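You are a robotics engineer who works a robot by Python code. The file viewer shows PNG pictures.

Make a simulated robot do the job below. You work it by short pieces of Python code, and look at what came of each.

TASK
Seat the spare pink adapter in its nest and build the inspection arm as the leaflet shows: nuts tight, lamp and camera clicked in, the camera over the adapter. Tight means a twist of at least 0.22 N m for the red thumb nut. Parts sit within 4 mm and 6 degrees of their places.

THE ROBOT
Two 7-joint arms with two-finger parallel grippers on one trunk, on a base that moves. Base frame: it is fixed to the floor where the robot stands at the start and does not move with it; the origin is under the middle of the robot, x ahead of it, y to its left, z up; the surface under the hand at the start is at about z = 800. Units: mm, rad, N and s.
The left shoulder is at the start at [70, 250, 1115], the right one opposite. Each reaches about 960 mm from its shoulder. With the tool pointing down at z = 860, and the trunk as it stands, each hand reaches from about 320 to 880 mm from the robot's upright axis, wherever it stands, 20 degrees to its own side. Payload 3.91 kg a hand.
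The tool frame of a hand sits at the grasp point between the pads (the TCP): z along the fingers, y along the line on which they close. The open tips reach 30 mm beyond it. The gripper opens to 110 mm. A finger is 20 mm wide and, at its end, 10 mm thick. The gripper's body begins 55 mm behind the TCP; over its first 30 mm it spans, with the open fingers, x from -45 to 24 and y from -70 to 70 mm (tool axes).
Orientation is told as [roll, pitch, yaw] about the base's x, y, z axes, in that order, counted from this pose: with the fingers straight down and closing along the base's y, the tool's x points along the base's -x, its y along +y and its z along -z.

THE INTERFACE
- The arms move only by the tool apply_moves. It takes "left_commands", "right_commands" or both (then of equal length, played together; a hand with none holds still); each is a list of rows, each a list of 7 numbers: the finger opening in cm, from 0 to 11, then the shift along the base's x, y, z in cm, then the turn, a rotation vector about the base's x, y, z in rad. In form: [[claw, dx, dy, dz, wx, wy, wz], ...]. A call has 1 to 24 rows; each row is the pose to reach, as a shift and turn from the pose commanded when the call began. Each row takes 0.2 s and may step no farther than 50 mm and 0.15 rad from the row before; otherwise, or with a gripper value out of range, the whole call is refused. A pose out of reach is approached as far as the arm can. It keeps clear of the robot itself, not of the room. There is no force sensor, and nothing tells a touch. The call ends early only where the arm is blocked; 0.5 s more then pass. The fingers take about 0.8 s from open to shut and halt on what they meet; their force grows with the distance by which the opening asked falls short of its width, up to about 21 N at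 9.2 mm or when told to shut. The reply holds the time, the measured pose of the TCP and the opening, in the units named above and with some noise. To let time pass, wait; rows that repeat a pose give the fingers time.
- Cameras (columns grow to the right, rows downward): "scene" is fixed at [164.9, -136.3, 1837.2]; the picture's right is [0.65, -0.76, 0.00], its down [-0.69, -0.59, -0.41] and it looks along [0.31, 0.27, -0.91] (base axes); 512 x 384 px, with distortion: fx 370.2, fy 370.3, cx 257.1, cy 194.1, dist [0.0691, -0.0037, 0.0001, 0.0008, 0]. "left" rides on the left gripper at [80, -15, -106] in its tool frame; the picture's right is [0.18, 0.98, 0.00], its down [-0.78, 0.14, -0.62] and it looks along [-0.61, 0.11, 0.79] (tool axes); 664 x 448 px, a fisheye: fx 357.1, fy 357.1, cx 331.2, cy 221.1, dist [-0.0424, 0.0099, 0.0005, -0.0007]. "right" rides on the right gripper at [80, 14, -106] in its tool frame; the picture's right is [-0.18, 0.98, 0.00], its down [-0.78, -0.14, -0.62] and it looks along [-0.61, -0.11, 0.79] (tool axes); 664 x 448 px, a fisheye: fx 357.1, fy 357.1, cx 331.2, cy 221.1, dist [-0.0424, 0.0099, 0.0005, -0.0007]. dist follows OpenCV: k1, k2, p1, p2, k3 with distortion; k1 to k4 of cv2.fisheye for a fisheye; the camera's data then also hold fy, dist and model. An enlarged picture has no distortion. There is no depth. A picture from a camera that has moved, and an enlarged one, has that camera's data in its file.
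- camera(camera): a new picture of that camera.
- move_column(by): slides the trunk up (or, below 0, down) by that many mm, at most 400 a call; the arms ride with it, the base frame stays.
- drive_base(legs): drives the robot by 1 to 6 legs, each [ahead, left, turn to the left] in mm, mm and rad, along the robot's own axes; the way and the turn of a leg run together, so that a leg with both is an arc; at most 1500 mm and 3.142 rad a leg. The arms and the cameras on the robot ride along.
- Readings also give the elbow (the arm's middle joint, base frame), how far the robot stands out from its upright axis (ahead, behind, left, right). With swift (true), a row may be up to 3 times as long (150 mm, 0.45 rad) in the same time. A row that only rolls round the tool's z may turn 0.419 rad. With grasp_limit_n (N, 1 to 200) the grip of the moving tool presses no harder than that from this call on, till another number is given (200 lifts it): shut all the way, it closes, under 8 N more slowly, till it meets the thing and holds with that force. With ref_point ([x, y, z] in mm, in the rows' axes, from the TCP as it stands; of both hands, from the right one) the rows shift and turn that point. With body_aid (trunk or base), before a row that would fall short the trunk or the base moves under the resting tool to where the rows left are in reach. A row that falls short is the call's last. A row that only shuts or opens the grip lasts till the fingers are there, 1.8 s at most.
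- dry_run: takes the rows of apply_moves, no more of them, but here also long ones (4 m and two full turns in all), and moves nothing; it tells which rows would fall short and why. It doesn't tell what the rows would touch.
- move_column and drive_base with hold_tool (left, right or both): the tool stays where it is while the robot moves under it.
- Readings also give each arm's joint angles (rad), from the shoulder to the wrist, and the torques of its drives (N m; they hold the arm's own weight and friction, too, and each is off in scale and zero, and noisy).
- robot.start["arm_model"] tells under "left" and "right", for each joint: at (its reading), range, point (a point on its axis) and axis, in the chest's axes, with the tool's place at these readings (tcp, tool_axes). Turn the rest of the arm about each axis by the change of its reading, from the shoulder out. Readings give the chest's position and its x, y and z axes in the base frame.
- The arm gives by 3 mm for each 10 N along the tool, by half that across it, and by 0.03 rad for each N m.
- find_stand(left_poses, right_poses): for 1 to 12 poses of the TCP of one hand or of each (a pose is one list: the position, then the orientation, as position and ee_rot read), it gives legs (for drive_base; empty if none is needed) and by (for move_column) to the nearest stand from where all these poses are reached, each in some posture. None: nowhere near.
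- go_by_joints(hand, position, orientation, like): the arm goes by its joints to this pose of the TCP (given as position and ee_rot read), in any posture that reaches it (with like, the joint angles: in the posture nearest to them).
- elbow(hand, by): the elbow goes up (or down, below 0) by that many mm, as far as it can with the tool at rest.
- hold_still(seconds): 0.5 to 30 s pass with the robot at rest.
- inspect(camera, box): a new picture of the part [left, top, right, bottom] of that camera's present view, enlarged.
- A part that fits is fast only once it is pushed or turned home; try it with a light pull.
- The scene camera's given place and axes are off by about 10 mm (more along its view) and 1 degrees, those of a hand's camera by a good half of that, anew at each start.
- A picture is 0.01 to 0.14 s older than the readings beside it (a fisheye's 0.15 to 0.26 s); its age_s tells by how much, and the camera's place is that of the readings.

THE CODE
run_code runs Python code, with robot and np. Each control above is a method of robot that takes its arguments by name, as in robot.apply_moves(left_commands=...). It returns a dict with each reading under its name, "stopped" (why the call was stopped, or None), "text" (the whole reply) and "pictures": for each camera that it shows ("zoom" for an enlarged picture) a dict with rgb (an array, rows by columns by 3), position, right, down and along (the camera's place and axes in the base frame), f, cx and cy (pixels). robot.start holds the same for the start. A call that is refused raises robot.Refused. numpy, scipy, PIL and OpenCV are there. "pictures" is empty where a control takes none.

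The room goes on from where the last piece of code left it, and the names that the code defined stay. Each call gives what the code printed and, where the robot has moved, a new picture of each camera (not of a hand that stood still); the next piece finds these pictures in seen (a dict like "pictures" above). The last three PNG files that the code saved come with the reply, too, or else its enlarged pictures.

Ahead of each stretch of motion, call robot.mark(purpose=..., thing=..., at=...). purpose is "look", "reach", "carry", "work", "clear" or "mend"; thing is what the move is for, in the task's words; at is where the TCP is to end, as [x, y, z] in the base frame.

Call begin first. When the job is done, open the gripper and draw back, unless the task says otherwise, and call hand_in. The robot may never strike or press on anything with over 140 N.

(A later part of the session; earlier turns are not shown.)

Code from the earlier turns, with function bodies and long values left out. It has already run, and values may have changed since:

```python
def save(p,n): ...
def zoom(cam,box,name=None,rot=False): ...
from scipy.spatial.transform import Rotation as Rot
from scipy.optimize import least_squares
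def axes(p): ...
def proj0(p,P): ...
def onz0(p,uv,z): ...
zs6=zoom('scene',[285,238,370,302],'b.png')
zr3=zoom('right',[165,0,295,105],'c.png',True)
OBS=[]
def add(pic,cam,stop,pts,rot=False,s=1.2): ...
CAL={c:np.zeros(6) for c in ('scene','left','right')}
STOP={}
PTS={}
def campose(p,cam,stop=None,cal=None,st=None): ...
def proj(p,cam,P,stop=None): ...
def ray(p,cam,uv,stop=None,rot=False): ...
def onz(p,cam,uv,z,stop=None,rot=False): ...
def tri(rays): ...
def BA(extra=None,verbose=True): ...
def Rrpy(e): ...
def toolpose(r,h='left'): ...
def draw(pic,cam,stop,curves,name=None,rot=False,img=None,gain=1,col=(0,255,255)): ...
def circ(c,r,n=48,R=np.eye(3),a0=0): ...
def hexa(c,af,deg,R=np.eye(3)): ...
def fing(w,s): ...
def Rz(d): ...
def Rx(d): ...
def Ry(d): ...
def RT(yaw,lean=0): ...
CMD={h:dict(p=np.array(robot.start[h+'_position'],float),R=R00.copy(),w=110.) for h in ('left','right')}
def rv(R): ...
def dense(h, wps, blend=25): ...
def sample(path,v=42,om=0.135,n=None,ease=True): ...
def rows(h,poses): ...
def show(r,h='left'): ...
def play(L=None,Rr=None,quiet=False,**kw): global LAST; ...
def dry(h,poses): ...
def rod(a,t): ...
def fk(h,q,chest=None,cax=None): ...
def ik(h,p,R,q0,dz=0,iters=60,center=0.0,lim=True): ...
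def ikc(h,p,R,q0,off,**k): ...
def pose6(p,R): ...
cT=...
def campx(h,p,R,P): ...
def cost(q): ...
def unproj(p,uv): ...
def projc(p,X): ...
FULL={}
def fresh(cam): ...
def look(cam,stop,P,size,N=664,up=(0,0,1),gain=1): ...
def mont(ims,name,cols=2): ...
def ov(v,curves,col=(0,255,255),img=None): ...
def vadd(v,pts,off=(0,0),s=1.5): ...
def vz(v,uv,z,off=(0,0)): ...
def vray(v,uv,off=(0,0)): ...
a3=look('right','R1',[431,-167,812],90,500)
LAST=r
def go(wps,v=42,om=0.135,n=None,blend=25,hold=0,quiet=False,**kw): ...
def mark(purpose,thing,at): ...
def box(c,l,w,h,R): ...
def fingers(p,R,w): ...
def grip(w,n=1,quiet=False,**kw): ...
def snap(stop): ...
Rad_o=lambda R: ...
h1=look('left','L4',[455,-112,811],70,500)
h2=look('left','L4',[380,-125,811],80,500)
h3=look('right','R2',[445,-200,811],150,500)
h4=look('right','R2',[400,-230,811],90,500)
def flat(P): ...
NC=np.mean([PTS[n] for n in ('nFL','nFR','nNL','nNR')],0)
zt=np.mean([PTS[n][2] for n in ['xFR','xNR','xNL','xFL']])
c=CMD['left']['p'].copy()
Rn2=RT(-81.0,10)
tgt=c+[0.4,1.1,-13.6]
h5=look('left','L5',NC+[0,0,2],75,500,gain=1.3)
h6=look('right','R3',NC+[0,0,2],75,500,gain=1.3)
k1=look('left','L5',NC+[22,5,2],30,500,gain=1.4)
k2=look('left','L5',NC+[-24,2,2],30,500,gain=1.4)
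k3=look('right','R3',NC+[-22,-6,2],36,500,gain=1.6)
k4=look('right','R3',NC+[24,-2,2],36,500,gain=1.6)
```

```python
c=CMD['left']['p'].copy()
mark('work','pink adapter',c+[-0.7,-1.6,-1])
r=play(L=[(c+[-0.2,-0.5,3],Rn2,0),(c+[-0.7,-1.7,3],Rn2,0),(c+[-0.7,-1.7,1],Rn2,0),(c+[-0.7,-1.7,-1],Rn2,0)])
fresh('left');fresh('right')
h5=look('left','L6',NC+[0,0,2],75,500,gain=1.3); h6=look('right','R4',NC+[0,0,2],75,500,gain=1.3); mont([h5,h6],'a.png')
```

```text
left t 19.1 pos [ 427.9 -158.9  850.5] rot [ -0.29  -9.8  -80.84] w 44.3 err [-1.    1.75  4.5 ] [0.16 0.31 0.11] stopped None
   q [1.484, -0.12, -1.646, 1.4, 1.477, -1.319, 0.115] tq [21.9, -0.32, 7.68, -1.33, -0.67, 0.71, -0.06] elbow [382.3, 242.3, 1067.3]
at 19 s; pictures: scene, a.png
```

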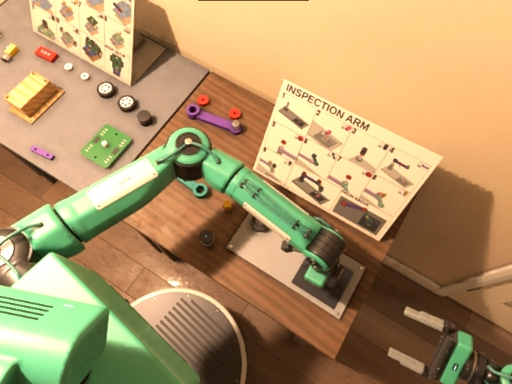

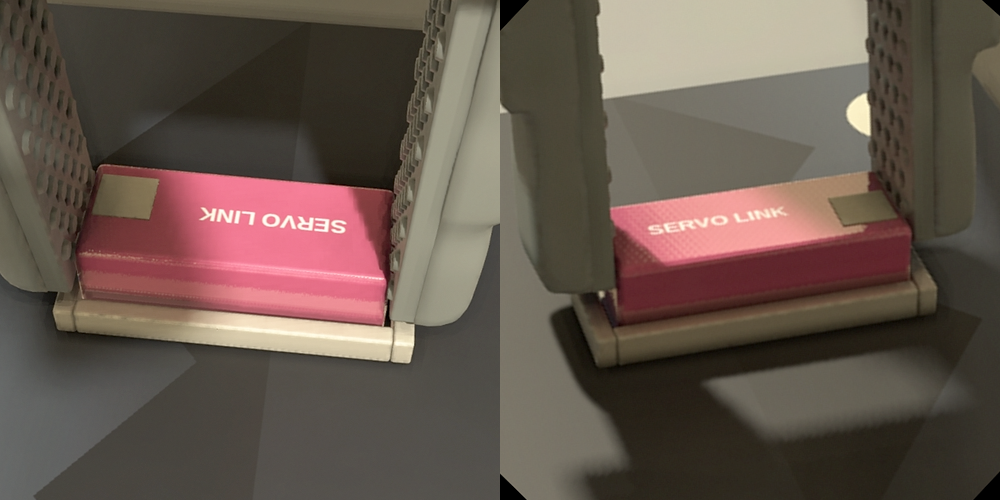

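```python
r=robot.hold_still(seconds=0.5); show(r); print(r['chest position'],r['right_position'],r['right_ee_rot'])
for i in range(3):
    x=robot.camera(camera='left'); print(x.keys() if i==0 else '',x['pictures']['left']['position'],x['pictures']['left']['age_s'])
fresh('left');fresh('right')
h5=look('left','L7',NC+[0,0,2],75,500,gain=1.3); h6=look('right','R5',NC+[0,0,2],75,500,gain=1.3); mont([h5,h6],'a.png')
```

```text
left t 19.6 pos [ 428.  -158.9  850.5] rot [ -0.29  -9.8  -80.84] w 44.3 err [-0.9   1.75  4.5 ] [0.16 0.31 0.11] stopped None
   q [1.484, -0.12, -1.646, 1.398, 1.477, -1.319, 0.115] tq [23.25, -0.64, 7.54, -1.11, -0.63, 0.65, -0.02] elbow [383.8, 243.7, 1069.7]
[-76.7, 56.3, 1104.4] [419.2, -384.5, 937.6] [1.267, 0.711, 0.046]
dict_keys(['stopped', 'text', 'taken', 'pictures']) [400.4 -65.4 939.3] 0.164
 [400.4 -65.4 939.3] 0.164
 [400.4 -65.4 939.3] 0.164
at 20 s; pictures: scene, a.png
```

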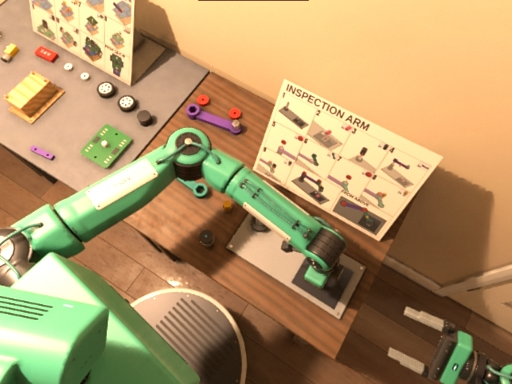

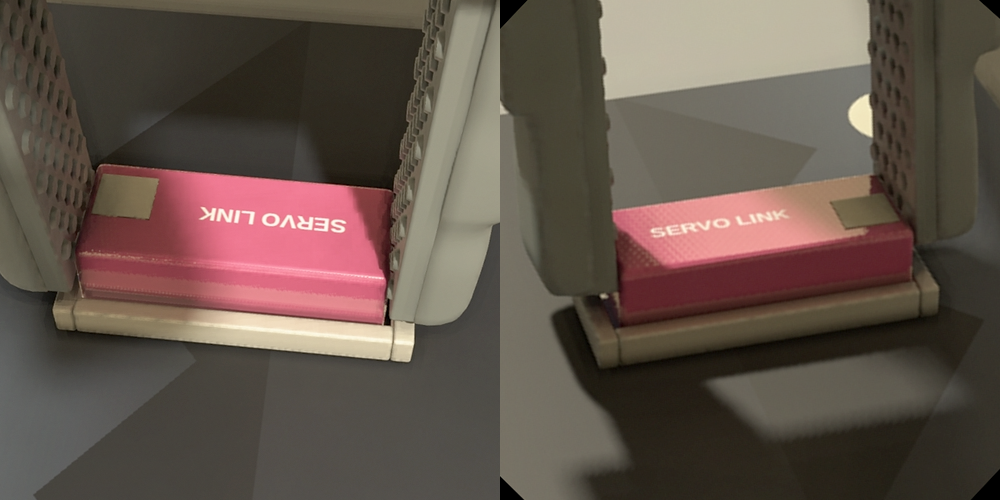

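```python
OBS[:]=[o for o in OBS if o[2] not in ('L5','R3') and not o[0].startswith('x')]
OBS[:]=[o for o in OBS if o[2] not in ('L4',)]
for s in ('L5','R3','L4'): STOP.pop(s,None)
k1=look('left','L7',[455,-112,811],70,500); k2=look('left','L7',[380,-125,811],80,500)
k3=look('right','R5',[445,-200,811],150,500); k4=look('right','R5',[434,60,880],130,500)
mont([k1,k2,k3,k4],'a.png')
vadd(h5,dict(nFL=(52,308),nNL=(415,343),yFR=(104,174),yNR=(159,179),yNL=(149,220),yFL=(92,215),m1=(33,498)))
vadd(h6,dict(nNR=(597,345),nFR=(939,289),nNL=(572,299),yNL=(830,201),yFL=(882,194),yFR=(901,221),yNR=(845,229),m1=(815,149),m2=(982,317)),(500,0))
sol=BA(flat,True)
for n in ['FR','NR','NL','FL']: print(n,PTS['w'+n],PTS['y'+n],PTS['n'+n])
print(PTS['m1'])
```

```text
cost 160.1689941829515 463
scene [ 9.33  1.13 16.52] [-1.69  0.3  -0.66]
left [1.11 1.42 6.05] [-0.03 -0.81 -0.12]
right [-0.2  -3.   -3.21] [ 0.38  0.4  -0.22]
  bad pFL L0 [-3.11  0.6 ]
  bad nNL R0 [-2.76  1.44]
  bad sh5 S [-5.    0.99]
  bad sh1 S [ 2.37 -3.8 ]
  bad sh4 S [-1.39  2.96]
  bad sh0 L0 [1.41 3.14]
  bad sh5 L0 [0.78 3.59]
  bad gh4 L2 [-1.72 -3.29]
  bad gh1 L2 [1.24 2.77]
  bad nNL R2 [0.31 3.05]
  bad nNR R2 [ 1.62 -3.12]
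  bad nNL R5 [ -8.6  -45.23]
FR [698.99 245.43 814.32] [ 452.4  -167.65  824.4 ] [ 457.7  -173.11  815.44]
NR [690.8  246.14 814.25] [ 444.   -168.77  824.45] [ 406.28 -181.    815.34]
NL [691.38 254.16 814.2 ] [ 442.89 -160.77  824.44] [ 402.76 -156.23  815.32]
FL [699.94 253.25 814.23] [ 451.06 -159.57  824.34] [ 453.86 -148.27  815.36]
[ 446.59 -122.34  810.6 ]
at 20 s; pictures: a.png
```

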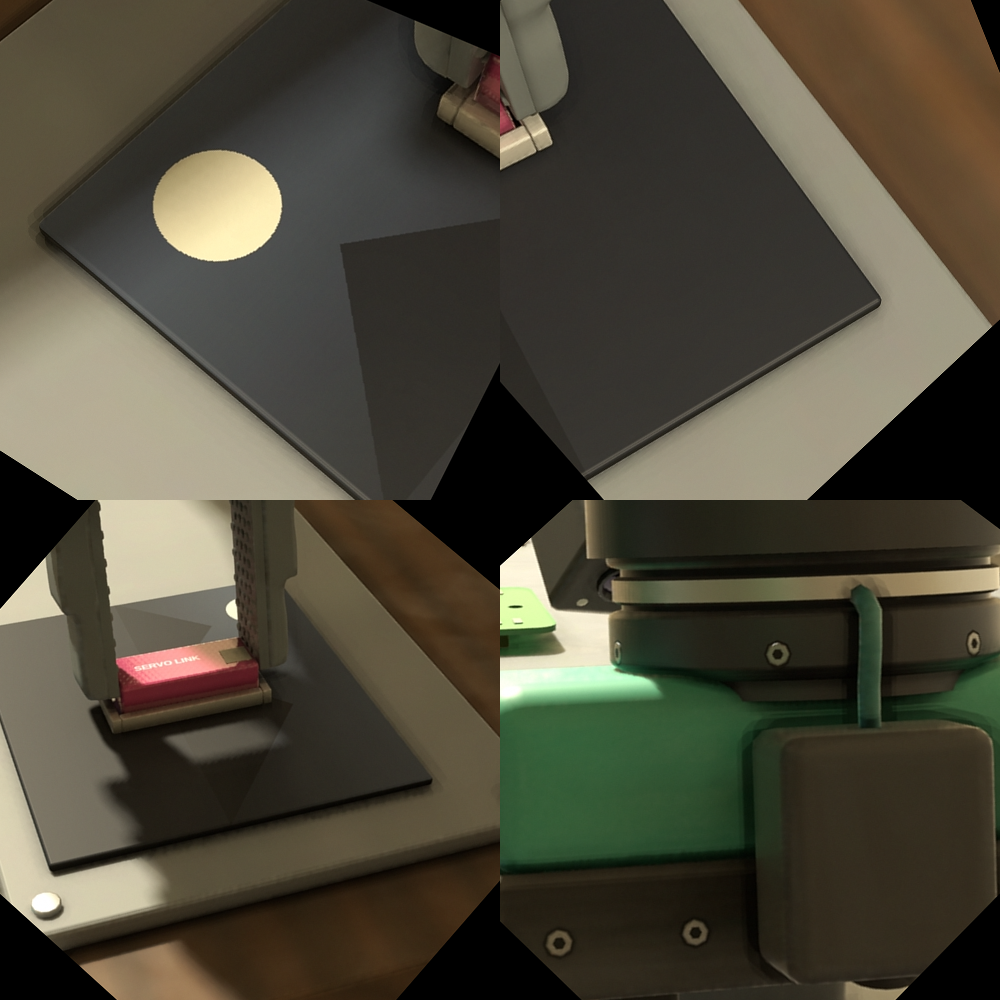

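```python
OBS[:]=[o for o in OBS if not(o[0]=='nNL' and o[2]=='R5')]
vadd(k1,dict(moon=(217.5,205.5),pFL=(40,229)),s=2); vadd(k2,dict(pNL=(880,298)),(500,0),2); vadd(k3,dict(pFR=(432,779),pNR=(51,864),sNR=(46,903)),(0,500))
c=CMD['left']['p'].copy()
mark('clear','pink adapter',c+[0,0,5])
r=play(L=[(c+[0,0.8,3.8],Rn2,0),(c+[0,0.8,3.8],Rn2,58),(c+[0,0.8,5.5],Rn2,58)])
r=robot.hold_still(seconds=0.5); show(r)
fresh('left');fresh('right')
h5=look('left','L8',NC+[0,0,2],75,500,gain=1.3); h6=look('right','R6',NC+[0,0,2],75,500,gain=1.3); mont([h5,h6],'a.png')
```

```text
left t 20.8 pos [ 428.1 -158.3  852.7] rot [ -0.29  -9.8  -80.84] w 58.3 err [-0.8   1.55  1.2 ] [0.16 0.31 0.11] stopped None
   q [1.487, -0.119, -1.641, 1.403, 1.478, -1.325, 0.117] tq [25.1, -1.28, 9.44, 0.14, 0.14, 0.09, 0.02] elbow [384.1, 242.6, 1069.7]
left t 21.3 pos [ 428.  -158.3  852.7] rot [ -0.29  -9.8  -80.84] w 58.3 err [-0.9   1.55  1.2 ] [0.16 0.31 0.11] stopped None
   q [1.487, -0.119, -1.641, 1.403, 1.48, -1.325, 0.117] tq [24.52, -0.98, 9.75, 0.57, 0.02, 0.14, 0.05] elbow [384.1, 242.6, 1069.7]
at 21 s; pictures: scene, left, a.png
```

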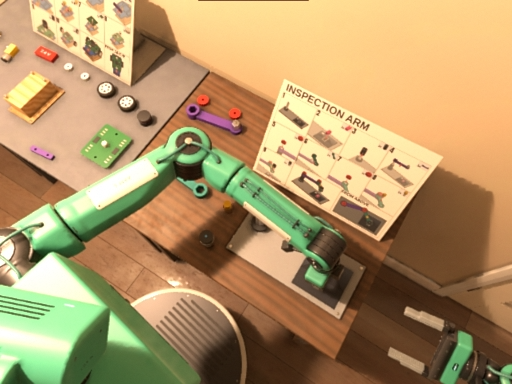

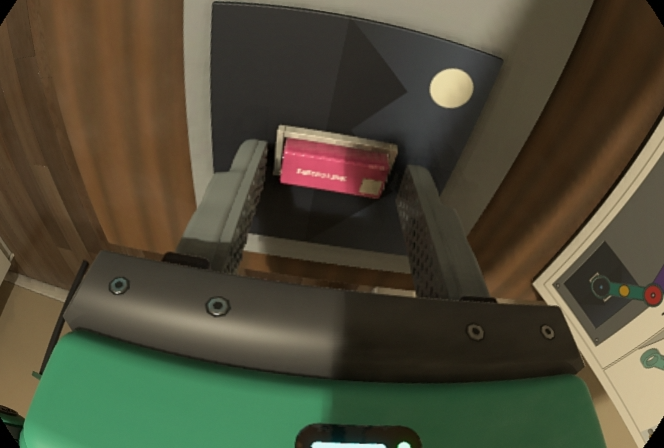

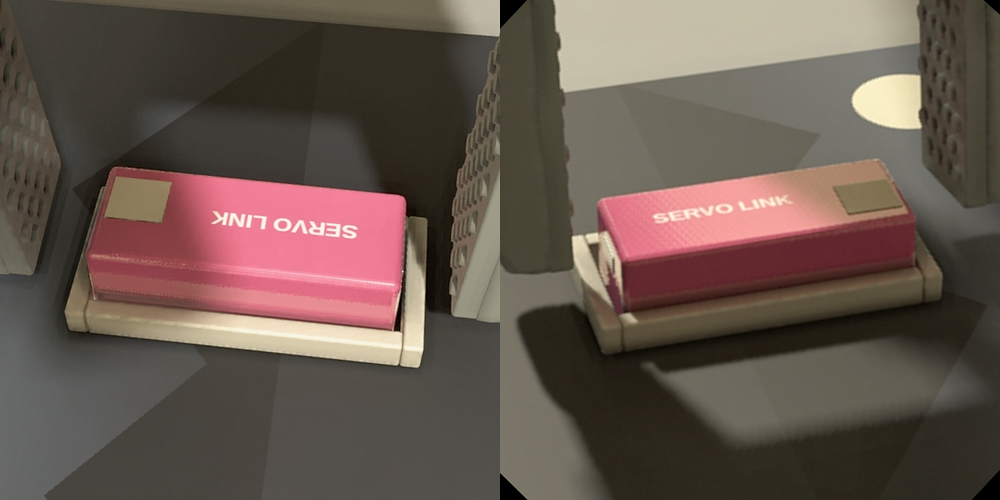

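```python
vadd(h5,dict(nFL=(66,313),nNL=(423,346),nNR=(427,218),yFR=(115,177),yNR=(171,182),yNL=(161,222),yFL=(105,217),m1=(44,496),m2=(323,21)))
vadd(h6,dict(nNR=(601,330),nFR=(943,275),nNL=(571,237),yNL=(833,186),yFL=(886,179),yFR=(904,206),yNR=(848,214),m1=(821,134),m2=(985,303)),(500,0))
sol=BA(flat,True)
for n in ['yFR','nFR','m1','post','wFR','nutA','sh0','gh0']: print(n,PTS[n])
SL=np.mean([PTS['sh%d'%i] for i in range(6)],0); print(SL)
def settle(stop=None):
    global LAST
    LAST=robot.hold_still(seconds=0.5); fresh('left'); fresh('right'); return toolpose(LAST)
Rs=RT(-70)
c=CMD['left']['p'].copy()
hov=SL+[0,0,48]
ps=sample(dense('left',[(c+[0,8,70],Rn2,58),([385,30,985],RT(-76,5),62),([300,370,960],Rs,62),(hov,Rs,62)],30),v=44); print(len(ps)); dry('left',ps)
mark('reach','black sleeve',SL+[0,0,2])
r=play(L=ps)
p,R=settle()
s1=look('left','L9',SL+[0,0,-10],80,664,gain=1.6)
save(ov(s1,[circ(SL,20),hexa(SL,24.6,22.8),circ(SL-[0,0,59.5],20)]),'a.png'); save(s1,'b.png')
```

```text
cost 646.6509666374776 521
scene [ 9.36  0.74 15.49] [-1.72  0.3  -0.62]
left [1.15 1.78 5.76] [ 0.02 -0.8  -0.09]
right [-0.62 -2.98 -3.68] [ 0.38  0.38 -0.19]
  bad sh5 S [-4.97  0.97]
  bad sh1 S [ 2.39 -3.84]
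  bad sh4 S [-1.35  2.95]
  bad sh0 L0 [1.4  3.05]
  bad sh5 L0 [0.75 3.51]
  bad gh4 L2 [-1.79 -3.25]
  bad gh1 L2 [1.19 2.76]
  bad nNR R2 [ 1.79 -2.57]
  bad pFL L7 [-0.61 -3.65]
  bad m2 L8 [-245.78  160.02]
  bad nNL R6 [-4.28 -0.2 ]
yFR [ 452.2  -167.96  824.38]
nFR [ 457.39 -173.57  815.46]
m1 [ 446.42 -122.54  810.58]
post [433.82  60.39 927.03]
wFR [699.11 245.16 814.2 ]
nutA [631.17 478.04 814.07]
sh0 [305.52 415.21 858.83]
gh0 [408.22 259.26 823.71]
[292.34 409.48 858.86]
17
every row is in reach
left t 25.7 pos [292.1 409.3 907.7] rot [ -0.06   0.06 -70.13] w 62.2 err [-0.24 -0.18  0.84] [ 0.03  0.07 -0.13] stopped None
   q [1.51, 1.433, -1.543, 2.409, 1.539, -1.555, -0.25] tq [9.86, 0.64, 7.16, 0.02, 0.03, 0.02, 0.06] elbow [64.9, 703.5, 1106.2]
at 26 s; pictures: scene, left, a.png, b.png
```

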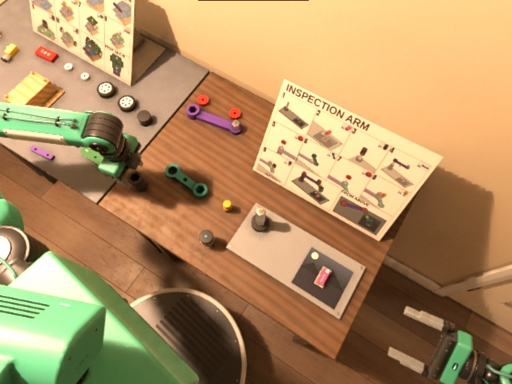

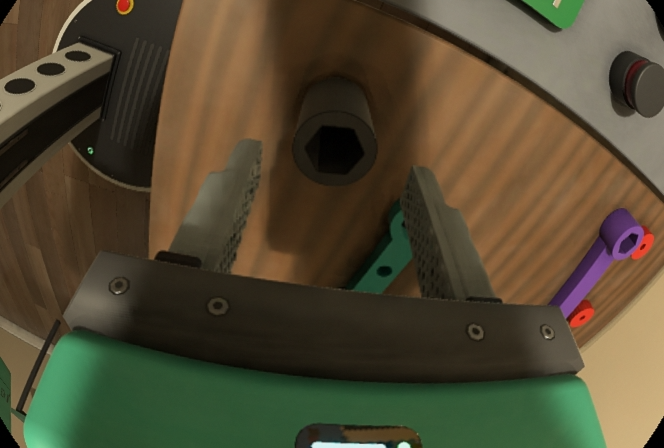

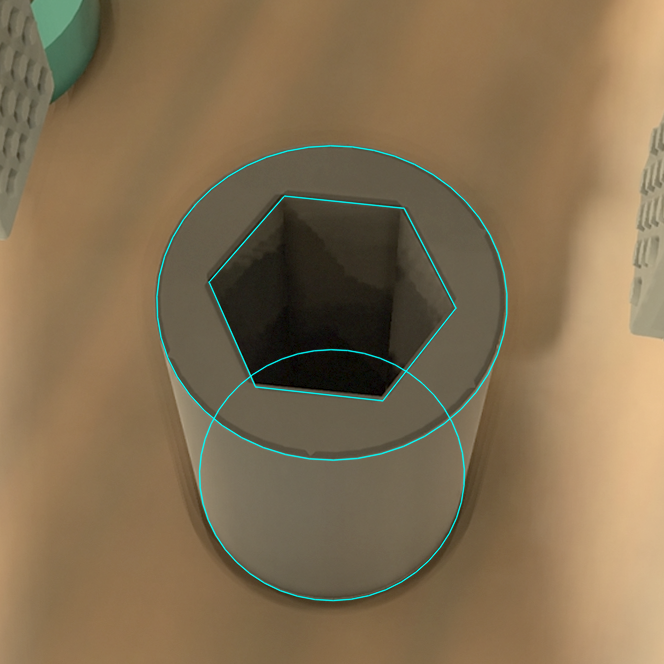

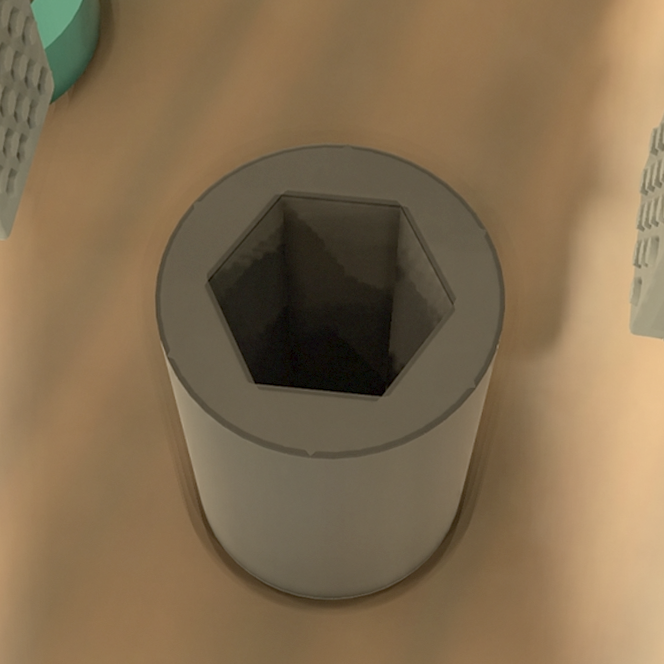

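```python
OBS[:]=[o for o in OBS if not(o[0]=='m2' and o[2]=='L8')]
vadd(s1,dict(sh1=(284,195),sh2=(401,206),sh3=(453,305),sh4=(381,396),sh5=(255,383),sh0=(208,280)),s=2)
sol=BA(flat,False); print(sol.cost,CAL)
SL=np.mean([PTS['sh%d'%i] for i in range(6)],0); print(SL)
def hexang(P):
    P=np.array(P); d=P-P.mean(0); return np.degrees(np.angle(np.sum((d[:,0]+1j*d[:,1])**6/np.hypot(d[:,0],d[:,1])**6)))/6%60, np.hypot(d[:,0],d[:,1]).mean()*np.sqrt(3)
print(hexang([PTS['sh%d'%i] for i in range(6)]))
tgt=SL+[0.2,0.1,2.0]
mark('reach','black sleeve',tgt)
ps=sample(dense('left',[(tgt,Rs,56)]),v=25); ps+=[(tgt,Rs,0)]
r=play(L=ps)
p,R=settle()
s2=look('left','L10',SL+[0,0,-10],70,664,gain=1.6)
save(ov(s2,[circ(SL,20),hexa(SL,24.6,22.8),circ(SL-[0,0,59.5],20)]),'a.png')
sl_t=R.T@(SL-p); Rs_g=R.copy(); print(p,sl_t)
```

```text
107.38555577687116 {'scene': array([ 9.64,  1.62, 16.24, -0.03,  0.  , -0.01]), 'left': array([ 0.99,  1.68,  5.62, -0.  , -0.01, -0.  ]), 'right': array([-0.59, -3.23, -3.41,  0.01,  0.01, -0.  ])}
[292.35 409.35 858.68]
(np.float64(22.955087063475887), np.float64(24.52743099295432))
left t 28.0 pos [293.2 408.3 860.6] rot [ -0.23  -0.11 -70.02] w 38.7 err [ 0.65 -1.15 -0.08] [-0.19  0.18 -0.02] stopped None
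   q [1.408, 1.422, -1.599, 2.391, 1.419, -1.459, -0.246] tq [10.75, 2.43, 7.21, 1.01, 0.12, -0.09, 0.08] elbow [68.9, 703.7, 1096.6]
[293.2 408.2 860.7] [ 1.38 -0.4   2.02]
at 29 s; pictures: scene, left, a.png
```

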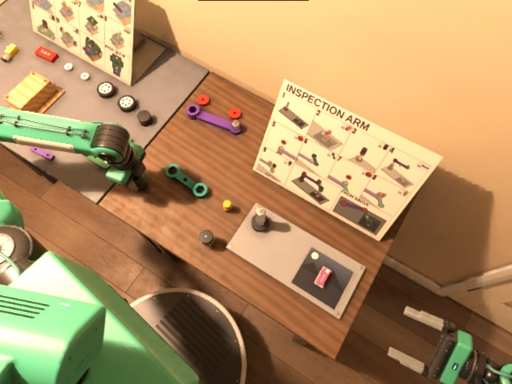

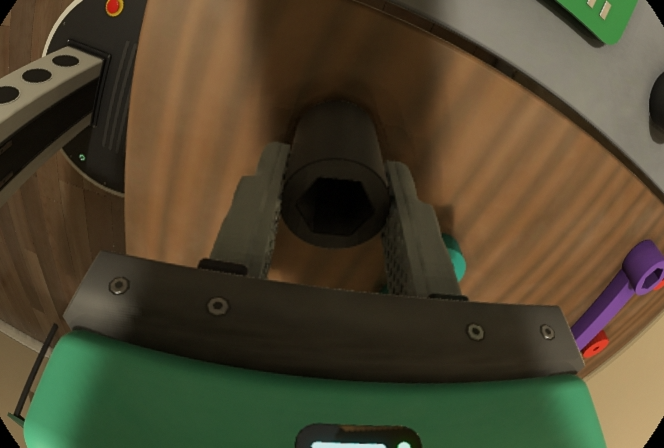

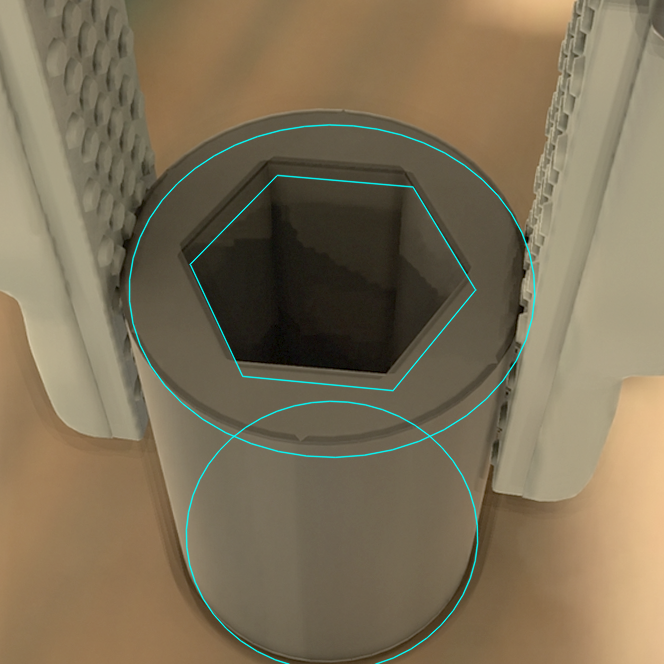

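```python
from scipy.ndimage import map_coordinates, gaussian_filter
def efit(model,x0,prior,ranges=(14,8,5,3),sig=1.2,verbose=True):
    # model(x) -> list of (view, curve Nx3); edges are searched along the normals
    x=np.array(x0,float); G={}
    for rg in ranges:
        T=[]
        for k,(v,c) in enumerate(model(x)):
            if id(v) not in G: G[id(v)]=gaussian_filter(v['rgb'].astype(float),(sig,sig,0))
            uv=proj(v,v['cam'],c,v['stop']); t=np.gradient(uv,axis=0); t/=np.linalg.norm(t,axis=1)[:,None]+1e-9; nn=np.c_[-t[:,1],t[:,0]]
            s=np.arange(-rg-1,rg+1.01,0.25); Pq=uv[:,None]+nn[:,None]*s[None,:,None]
            I=np.stack([map_coordinates(G[id(v)][...,ch],[Pq[...,1],Pq[...,0]],order=1,mode='nearest') for ch in range(3)],-1)
            g=np.linalg.norm(I[:,8:]-I[:,:-8],axis=-1)/2; ss=s[4:-4]
            j=(g*np.exp(-(ss/(1.5*rg))**2)).argmax(1); gm=g[np.arange(len(g)),j]
            H,W=v['rgb'].shape[:2]
            ok=(gm>1.0)&(j>0)&(j<len(ss)-1)&(uv.min(1)>3)&(uv[:,0]<W-3)&(uv[:,1]<H-3)
            T.append((uv+nn*ss[j][:,None],nn,ok*np.minimum(1,gm/4)))
        def f(y):
            return np.concatenate([((proj(v,v['cam'],c,v['stop'])-q)*nn).sum(1)*w for (v,c),(q,nn,w) in zip(model(y),T)]+[(y-x0)/prior])
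        so=least_squares(f,x,loss='cauchy',f_scale=1.0,diff_step=None,x_scale=1.0); x=so.x
    if verbose: print('fit',x,'med',np.median(np.abs(so.fun)).round(2),'n',int(sum((t[2]>0).sum() for t in T)),'/',sum(len(t[2]) for t in T))
    return x
def arc(c,r,a0,a1,n=30,R=np.eye(3)):
    t=np.radians(np.linspace(a0,a1,n)); return np.array(c,float)+np.c_[r*np.cos(t),r*np.sin(t),0*t]@R.T
def seg(a,b,n=12,m=0.12): t=np.linspace(m,1-m,n)[:,None]; return np.array(a)*(1-t)+np.array(b)*t
def hexsegs(c,af,deg,R=np.eye(3)): H=hexa(c,af,deg,R); return [seg(H[i],H[i+1]) for i in range(6)]
def campos(v): return campose(v,v['cam'],v['stop'])[0]
def azim(v,c): d=campos(v)-c; return np.degrees(np.arctan2(d[1],d[0]))
def sil(v,c0,c1,r,n=15):
    ax=(c1-c0)/np.linalg.norm(c1-c0); d=campos(v)-c0; d=d-ax*(d@ax); D=np.linalg.norm(d); d/=D; e=np.cross(ax,d); k=r/D
    return [seg(c0+r*(k*d+s*np.sqrt(1-k*k)*e),c1+r*(k*d+s*np.sqrt(1-k*k)*e),n,0.05) for s in (1,-1)]
def ovm(model,x,v,col=(0,255,255)): return ov(v,[c for w,c in model(x) if w is v],col)
def m_s2(x):
    c=np.array([x[0],x[1],SL[2]]); a=azim(s2,c)
    return [(s2,arc(c,20,a-60,a+60)),(s2,arc(c,20,a+120,a+240))]+[(s2,q) for q in hexsegs(c,x[3],x[2])]
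x=efit(m_s2,[SL[0]+1.2,SL[1]-1.7,23,24.6],np.array([5,5,5,1]))
save(ovm(m_s2,x,s2),'a.png')
sl_t=R.T@(np.array([x[0],x[1],SL[2]])-p); sl_a=x[2]; print(sl_t)
PO=PTS['post'].copy(); print(PO)
Rs2=RT(-70+24.0-sl_a)
hov=np.array([PO[0],PO[1],920+59.5])-Rs2@sl_t; print(hov)
c=CMD['left']['p'].copy()
ps=sample(dense('left',[(c+[3,-5,55],Rs,0),([390,170,1012],Rs2,0),(hov+[0,0,34],Rs2,0),(hov,Rs2,0)],14),v=36); print(len(ps)); dry('left',ps)
print(np.array([q[0] for q in ps]))
```

```text
fit [294.06 407.92  23.29  25.04] med 0.5 n 127 / 132
[-0.56  0.72  2.02]
[433.74  60.38 926.99]
[432.87  60.65 981.52]
15
every row is in reach
[[ 293.46  407.94  877.32]
 [ 295.85  403.44  910.24]
 [ 306.44  377.42  926.78]
 [ 318.13  348.41  938.7 ]
 [ 329.81  319.4   950.62]
 [ 341.5   290.39  962.54]
 [ 353.19  261.39  974.46]
 [ 364.87  232.38  986.37]
 [ 376.56  203.37  998.29]
 [ 388.29  174.2  1009.72]
 [ 400.47  143.28 1012.86]
 [ 412.68  112.14 1013.86]
 [ 424.89   80.99 1014.87]
 [ 432.87   60.65  998.25]
 [ 432.87   60.65  981.52]]
at 29 s; pictures: scene, a.png
```

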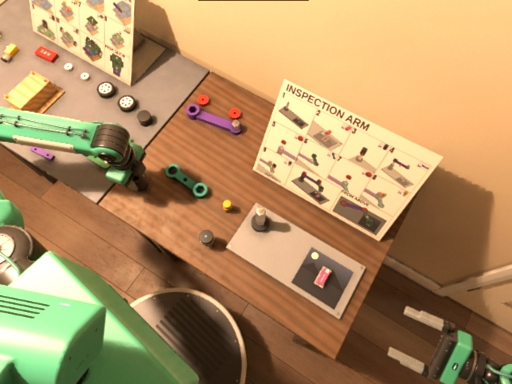

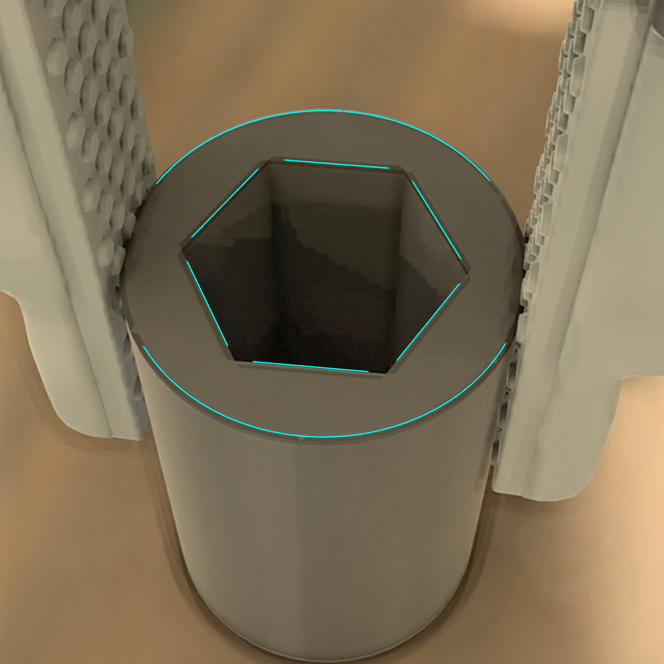

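```python
ps=ps[:13]+[(hov+[-1,3,27],Rs2,0),(hov+[0,0,14],Rs2,0),(hov,Rs2,0)]
mark('carry','black sleeve',hov)
r=play(L=ps)
p,R=settle()
t1=look('left','L11',[PO[0],PO[1],900],110,664,gain=1.5); t2=look('right','R7',[PO[0],PO[1],920],70,664,gain=1.3); t3=look('right','R7',[PO[0],PO[1],890],190,664,gain=1.3)
ct=p+R@sl_t; cb=ct+R@Rs_g.T@np.array([0,0,-59.5])
cur=[circ(ct,20),circ(cb,20),hexa([PO[0],PO[1],911],23.6,24),hexa([PO[0],PO[1],823],23.6,24),circ([PO[0],PO[1],823],26)]
save(ov(t1,cur),'a.png'); save(ov(t2,cur),'b.png'); save(ov(t3,cur),'c.png'); print(ct,cb)
```

```text
left t 32.8 pos [431.8  60.4 981.8] rot [ -0.17   0.17 -69.56] w 38.7 err [-1.07 -0.25  0.28] [ 0.1   0.22 -0.27] stopped None
   q [1.663, 0.346, -1.501, 1.812, 1.681, -1.648, 0.258] tq [24.52, 0.93, 9.38, -1.06, 0.13, -0.05, 0.06] elbow [373.3, 426.4, 1141.9]
[432.76  60.13 979.78] [432.71  60.43 920.28]
at 33 s; pictures: scene, left, a.png, b.png, c.png
```

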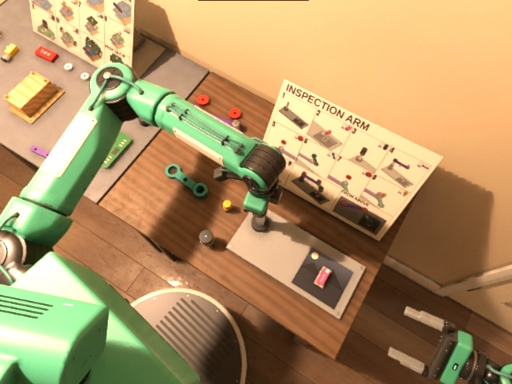

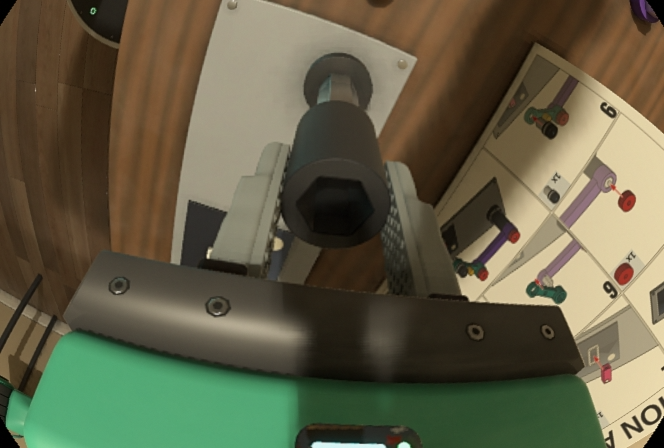

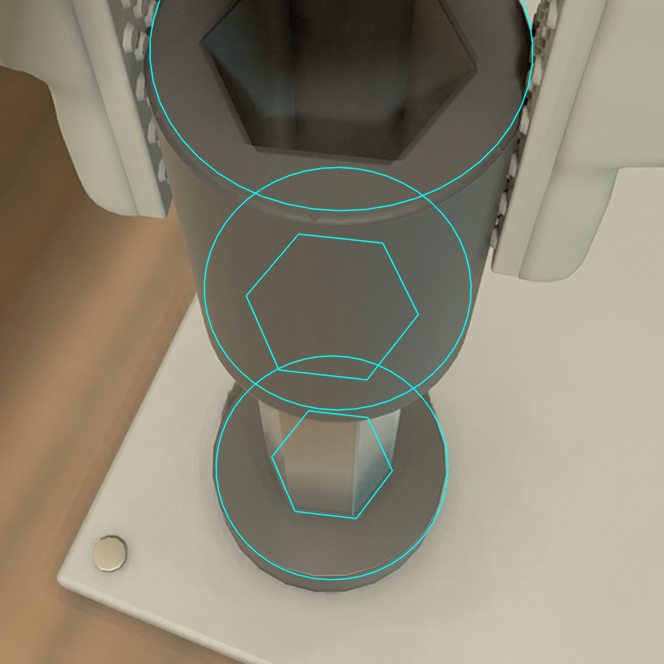

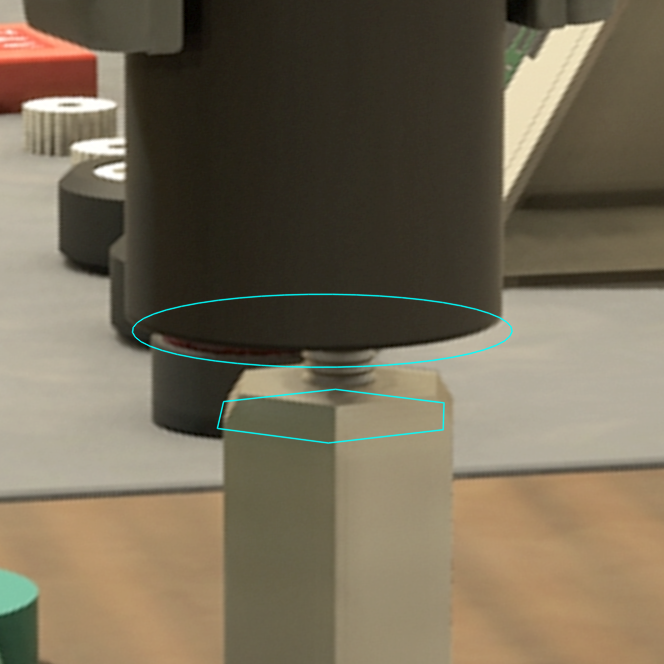

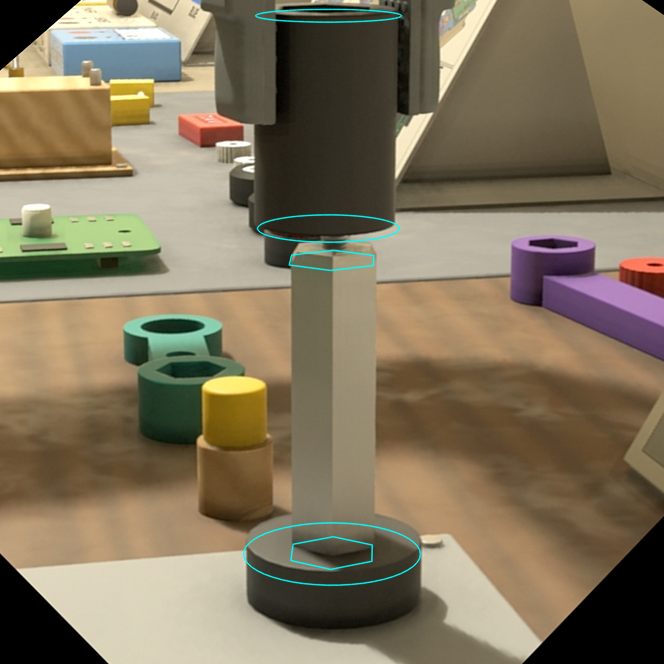

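```python
def camtool(r,h='left'):
    p,R=toolpose(r,h); f=FULL[h]; return R.T@(f['position']-p), np.degrees(rv((R.T@axes(f))@cT[h][1].T))
print(camtool(LAST),camtool(LAST,'right'))
print('s2',Rs_g.T@(s2['position']-np.array([293.2,408.2,860.7])))
u1=look('left','L11',PTS['sNL'],24,332); u2=look('left','L11',PTS['sFL'],24,332); u3=look('right','R7',PTS['sNL'],40,332); u4=look('right','R7',PTS['moon'],40,332);u5=look('right','R7',PTS['sNR'],40,332);u6=look('right','R7',PTS['sFR'],40,332)
mont([u1,u2,u3,u4,u5,u6],'a.png',3)
t4=look('left','L11',ct-[0,0,12],70,664,gain=1.5); t5=look('left','L11',[PO[0],PO[1],825],80,664,gain=1.5); t6=look('right','R7',[PO[0],PO[1],822],70,664,gain=1.4); t7=look('right','R7',[PO[0],PO[1],965],80,664,gain=1.4)
mont([t5,t6],'b.png'); mont([t4,t7],'c.png')
```

```text
(array([  79.79,  -14.24, -106.12]), array([-0.  ,  0.13,  0.07])) (array([  78.95,   14.87, -104.55]), array([-0.15, -0.01,  0.06]))
s2 [  79.03  -14.38 -106.2 ]
at 33 s; pictures: a.png, b.png, c.png
```

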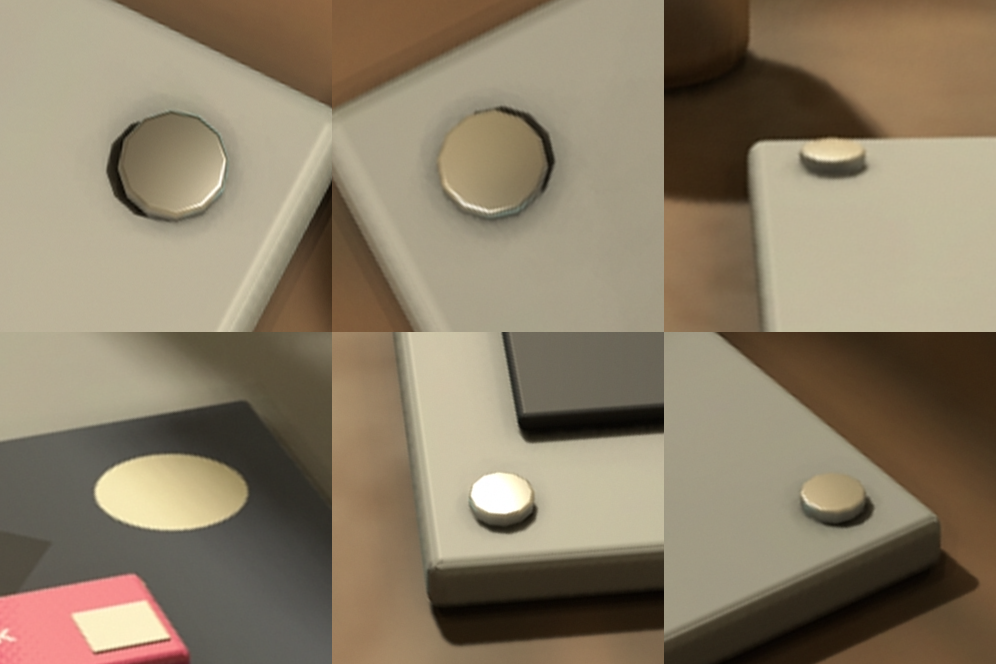

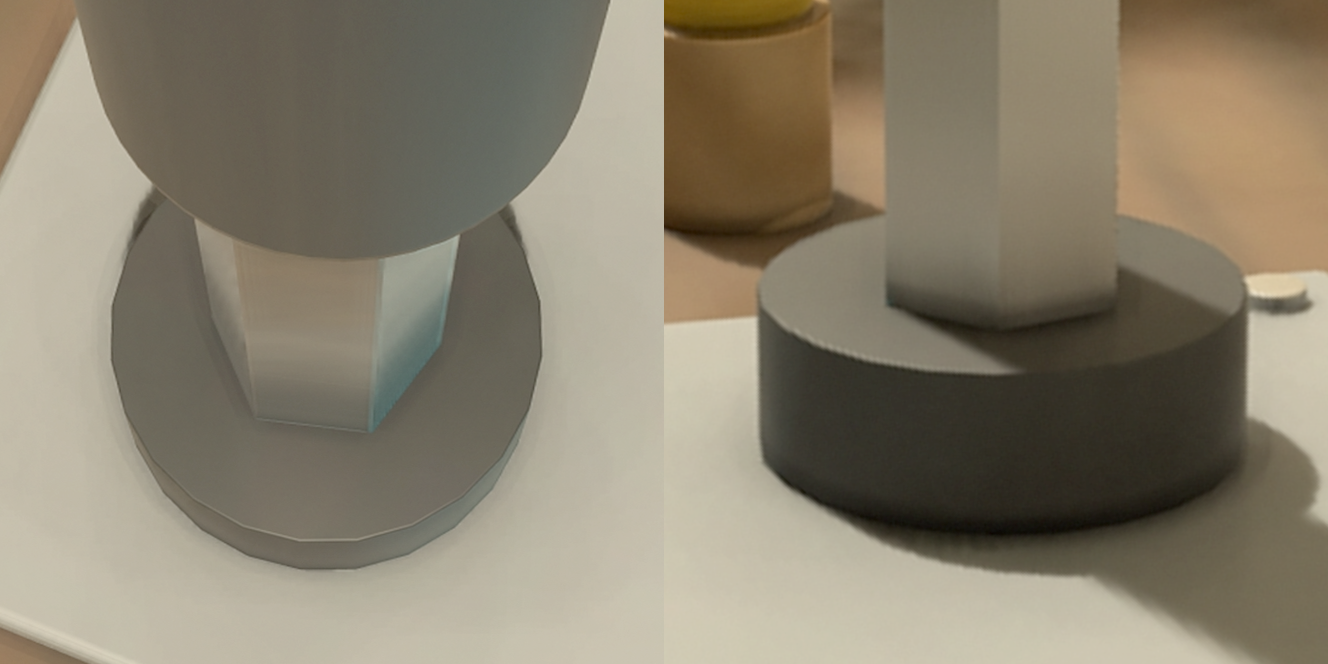

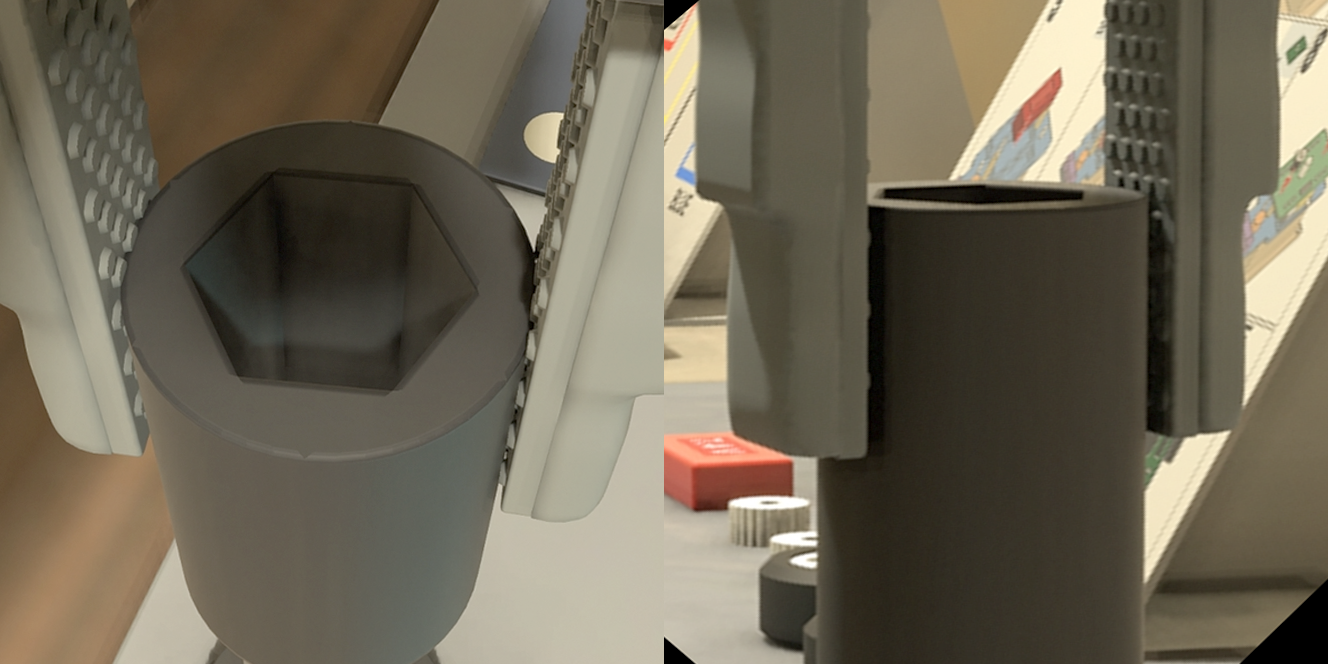

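```python
vadd(u1,dict(sNL=(173,164)),s=3); vadd(u2,dict(sFL=(493,162)),(332,0),3); vadd(u3,dict(sNL=(833,150)),(664,0),2.5)
vadd(u4,dict(moon=(171.5,491.5)),(0,332),2); vadd(u5,dict(sNR=(502,494)),(332,332),2); vadd(u6,dict(sFR=(833,493)),(664,332),2)
vadd(t6,dict(sFL=(1277,286),pb204=(888,302)),(664,0),3); vadd(t5,dict(pb204=(442,342)),s=3); vadd(t3,dict(lamp=(234,385)))
sol=BA(flat,False); print(sol.cost,CAL,STOP['L11'],STOP['R7']); PO=PTS['post'].copy(); print(PO,PTS['pb204'])
def m_post(x):
    c=np.array([x[0],x[1],x[2]]); o=[]
    a=azim(t5,c); o+=[(t5,arc(c,x[3],a-115,a+115,60))]
    H=hexa(c,x[4],x[5]); o+=[(t5,seg(H[1],H[2])),(t5,seg(H[2],H[3]))]
    a=azim(t6,c); o+=[(t6,arc(c,x[3],a-80,a+10,30))]+[(t6,q) for q in sil(t6,c,c-[0,0,14],x[3])]
    o+=[(t6,seg(H[i]+[0,0,8],H[i]+[0,0,28])) for i in (0,3,4)]+[(t2,seg(H[i]+[0,0,62],H[i]+[0,0,84])) for i in (0,3,4)]
    o+=[(t6,seg(H[3],H[4]))]
    return o
xp=efit(m_post,[PO[0]+.3,PO[1],824.5,25.8,23.9,24],np.array([3,3,3,1,1,3]))
def m_sl(x):
    ct=np.array(x[:3]); Rr=Rot.from_rotvec([x[3]/60,x[4]/60,0]).as_matrix(); cb=ct+Rr@[0,0,-x[5]]; rr=x[8]; o=[]
    a=azim(t4,ct); o+=[(t4,arc(ct,rr,a+120,a+240,R=Rr))]+[(t4,q) for q in hexsegs(ct,x[7],x[6],Rr)]
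    o+=[(t5,arc(cb,rr,a-60,a+60,R=Rr))]
    a=azim(t2,ct); o+=[(t2,arc(cb,rr,a-30,a+65,R=Rr))]+[(t2,q) for q in sil(t2,cb,cb+Rr@[0,0,27],rr)]+[(t7,arc(ct,rr,a+140,a+220,R=Rr))]
    return o
xs=efit(m_sl,[ct[0]-0.8,ct[1]+0.8,ct[2],0,0,59,24,24.8,19.9],np.array([3,3,3,1,1,2,3,.5,.3]),ranges=(16,10,5,3))
Rr=Rot.from_rotvec([xs[3]/60,xs[4]/60,0]).as_matrix(); cb=xs[:3]+Rr@[0,0,-xs[5]]; print('top',xs[:3],'bottom',cb,'post',xp[:3])
mont([ov(v,[c for w,c in m_post(xp)+m_sl(xs) if w is v]) for v in (t5,t6,t4,t2)],'a.png')
```

```text
110.71072108838874 {'scene': array([ 9.19,  0.77, 16.  , -0.03,  0.01, -0.01]), 'left': array([ 1.21,  1.62,  5.93, -0.  , -0.01, -0.  ]), 'right': array([-0.42, -3.55, -3.51,  0.01,  0.01, -0.  ])} [-0.02 -0.05  0.16 -0.    0.   -0.  ] [-0.13 -0.18  0.12 -0.   -0.   -0.  ]
[433.89  60.32 926.88] [421.67  54.88 826.23]
fit [434.1   60.51 825.64  25.74  23.83  23.71] med 0.34 n 215 / 228
fit [432.07  61.58 979.45   0.04  -0.15  58.87  24.09  24.94  20.5 ] med 0.36 n 209 / 222
top [432.07  61.58 979.45] bottom [432.22  61.62 920.59] post [434.1   60.51 825.64]
at 33 s; pictures: a.png
```

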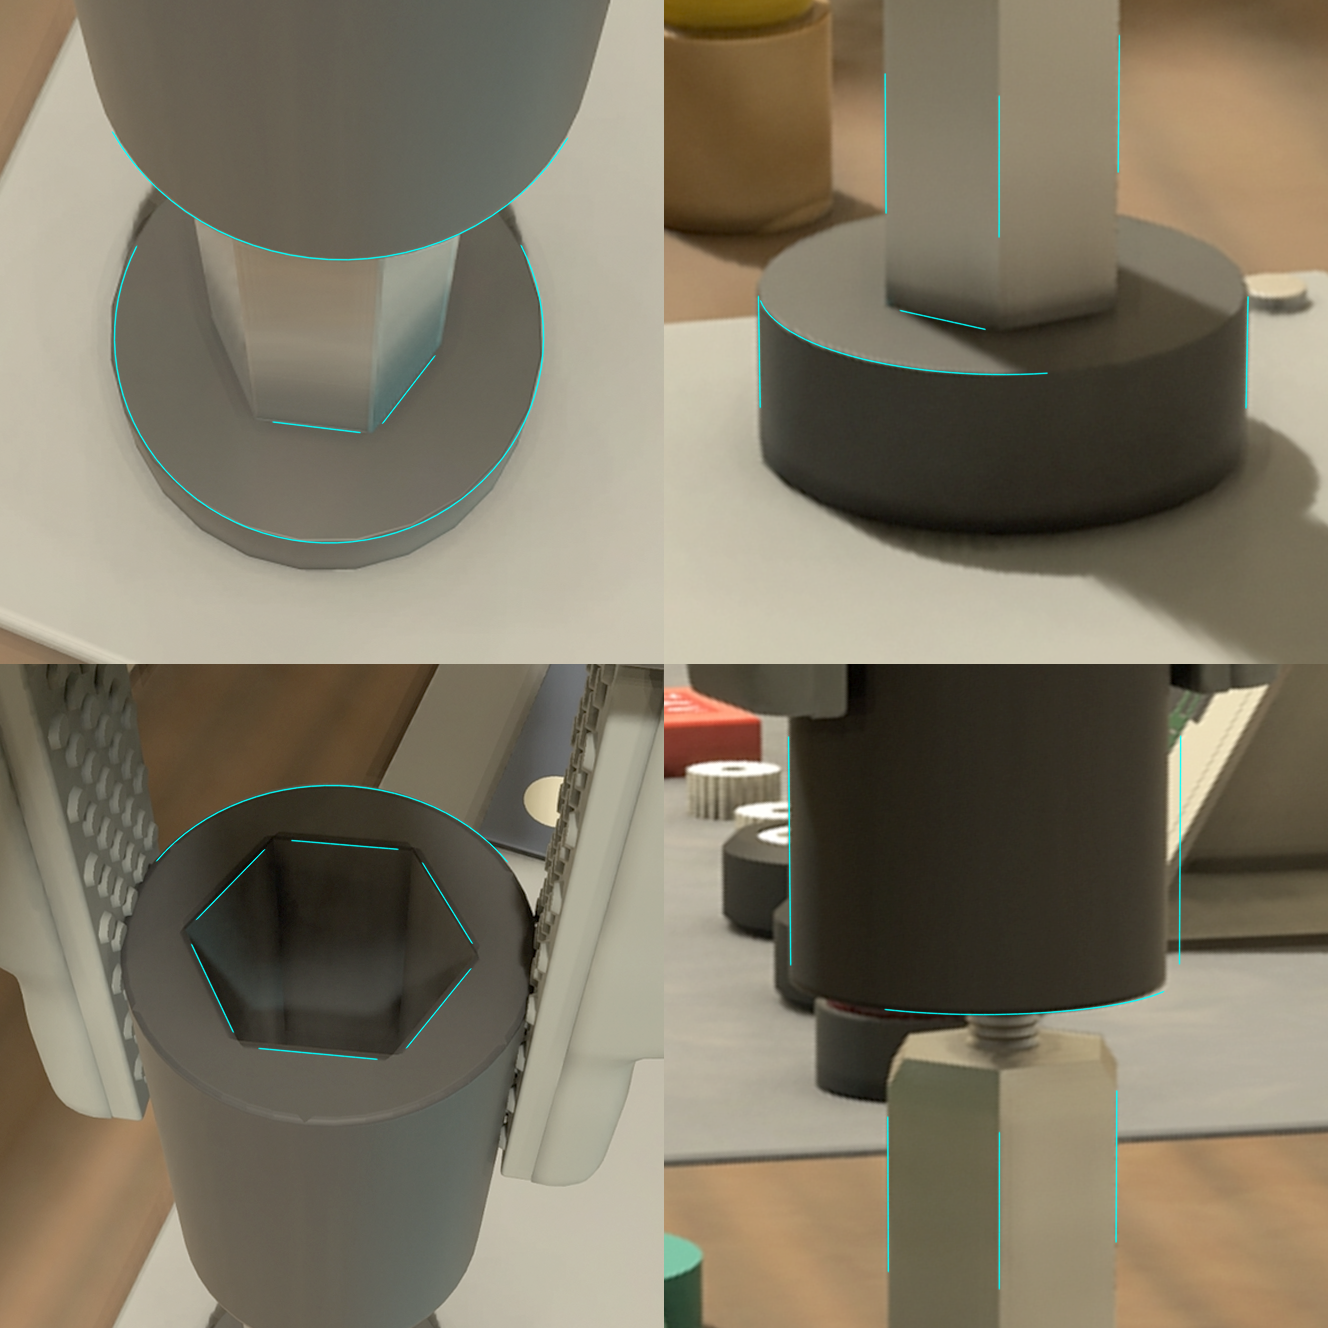

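```python
_m=m_sl
xs=efit(lambda x:_m(np.r_[x,19.9]),[431.8,61.6,979.4,0,0.2,58.5,24,24.8],np.array([3,3,3,1,1,2,3,.5]),ranges=(8,5,3,3))
Rr=Rot.from_rotvec([xs[3]/60,xs[4]/60,0]).as_matrix(); cb=xs[:3]+Rr@[0,0,-xs[5]]; print('top',xs[:3],'bottom',cb,'post',xp[:3])
mont([ov(v,[c for w,c in _m(np.r_[xs,19.9]) if w is v]) for v in (t5,t7,t4,t2)],'a.png')
```

```text
fit [432.07  61.54 979.41   0.4    0.66  58.93  23.71  25.08] med 0.46 n 201 / 222
top [432.07  61.54 979.41] bottom [431.43  61.94 920.48] post [434.1   60.51 825.64]
at 33 s; pictures: a.png
```

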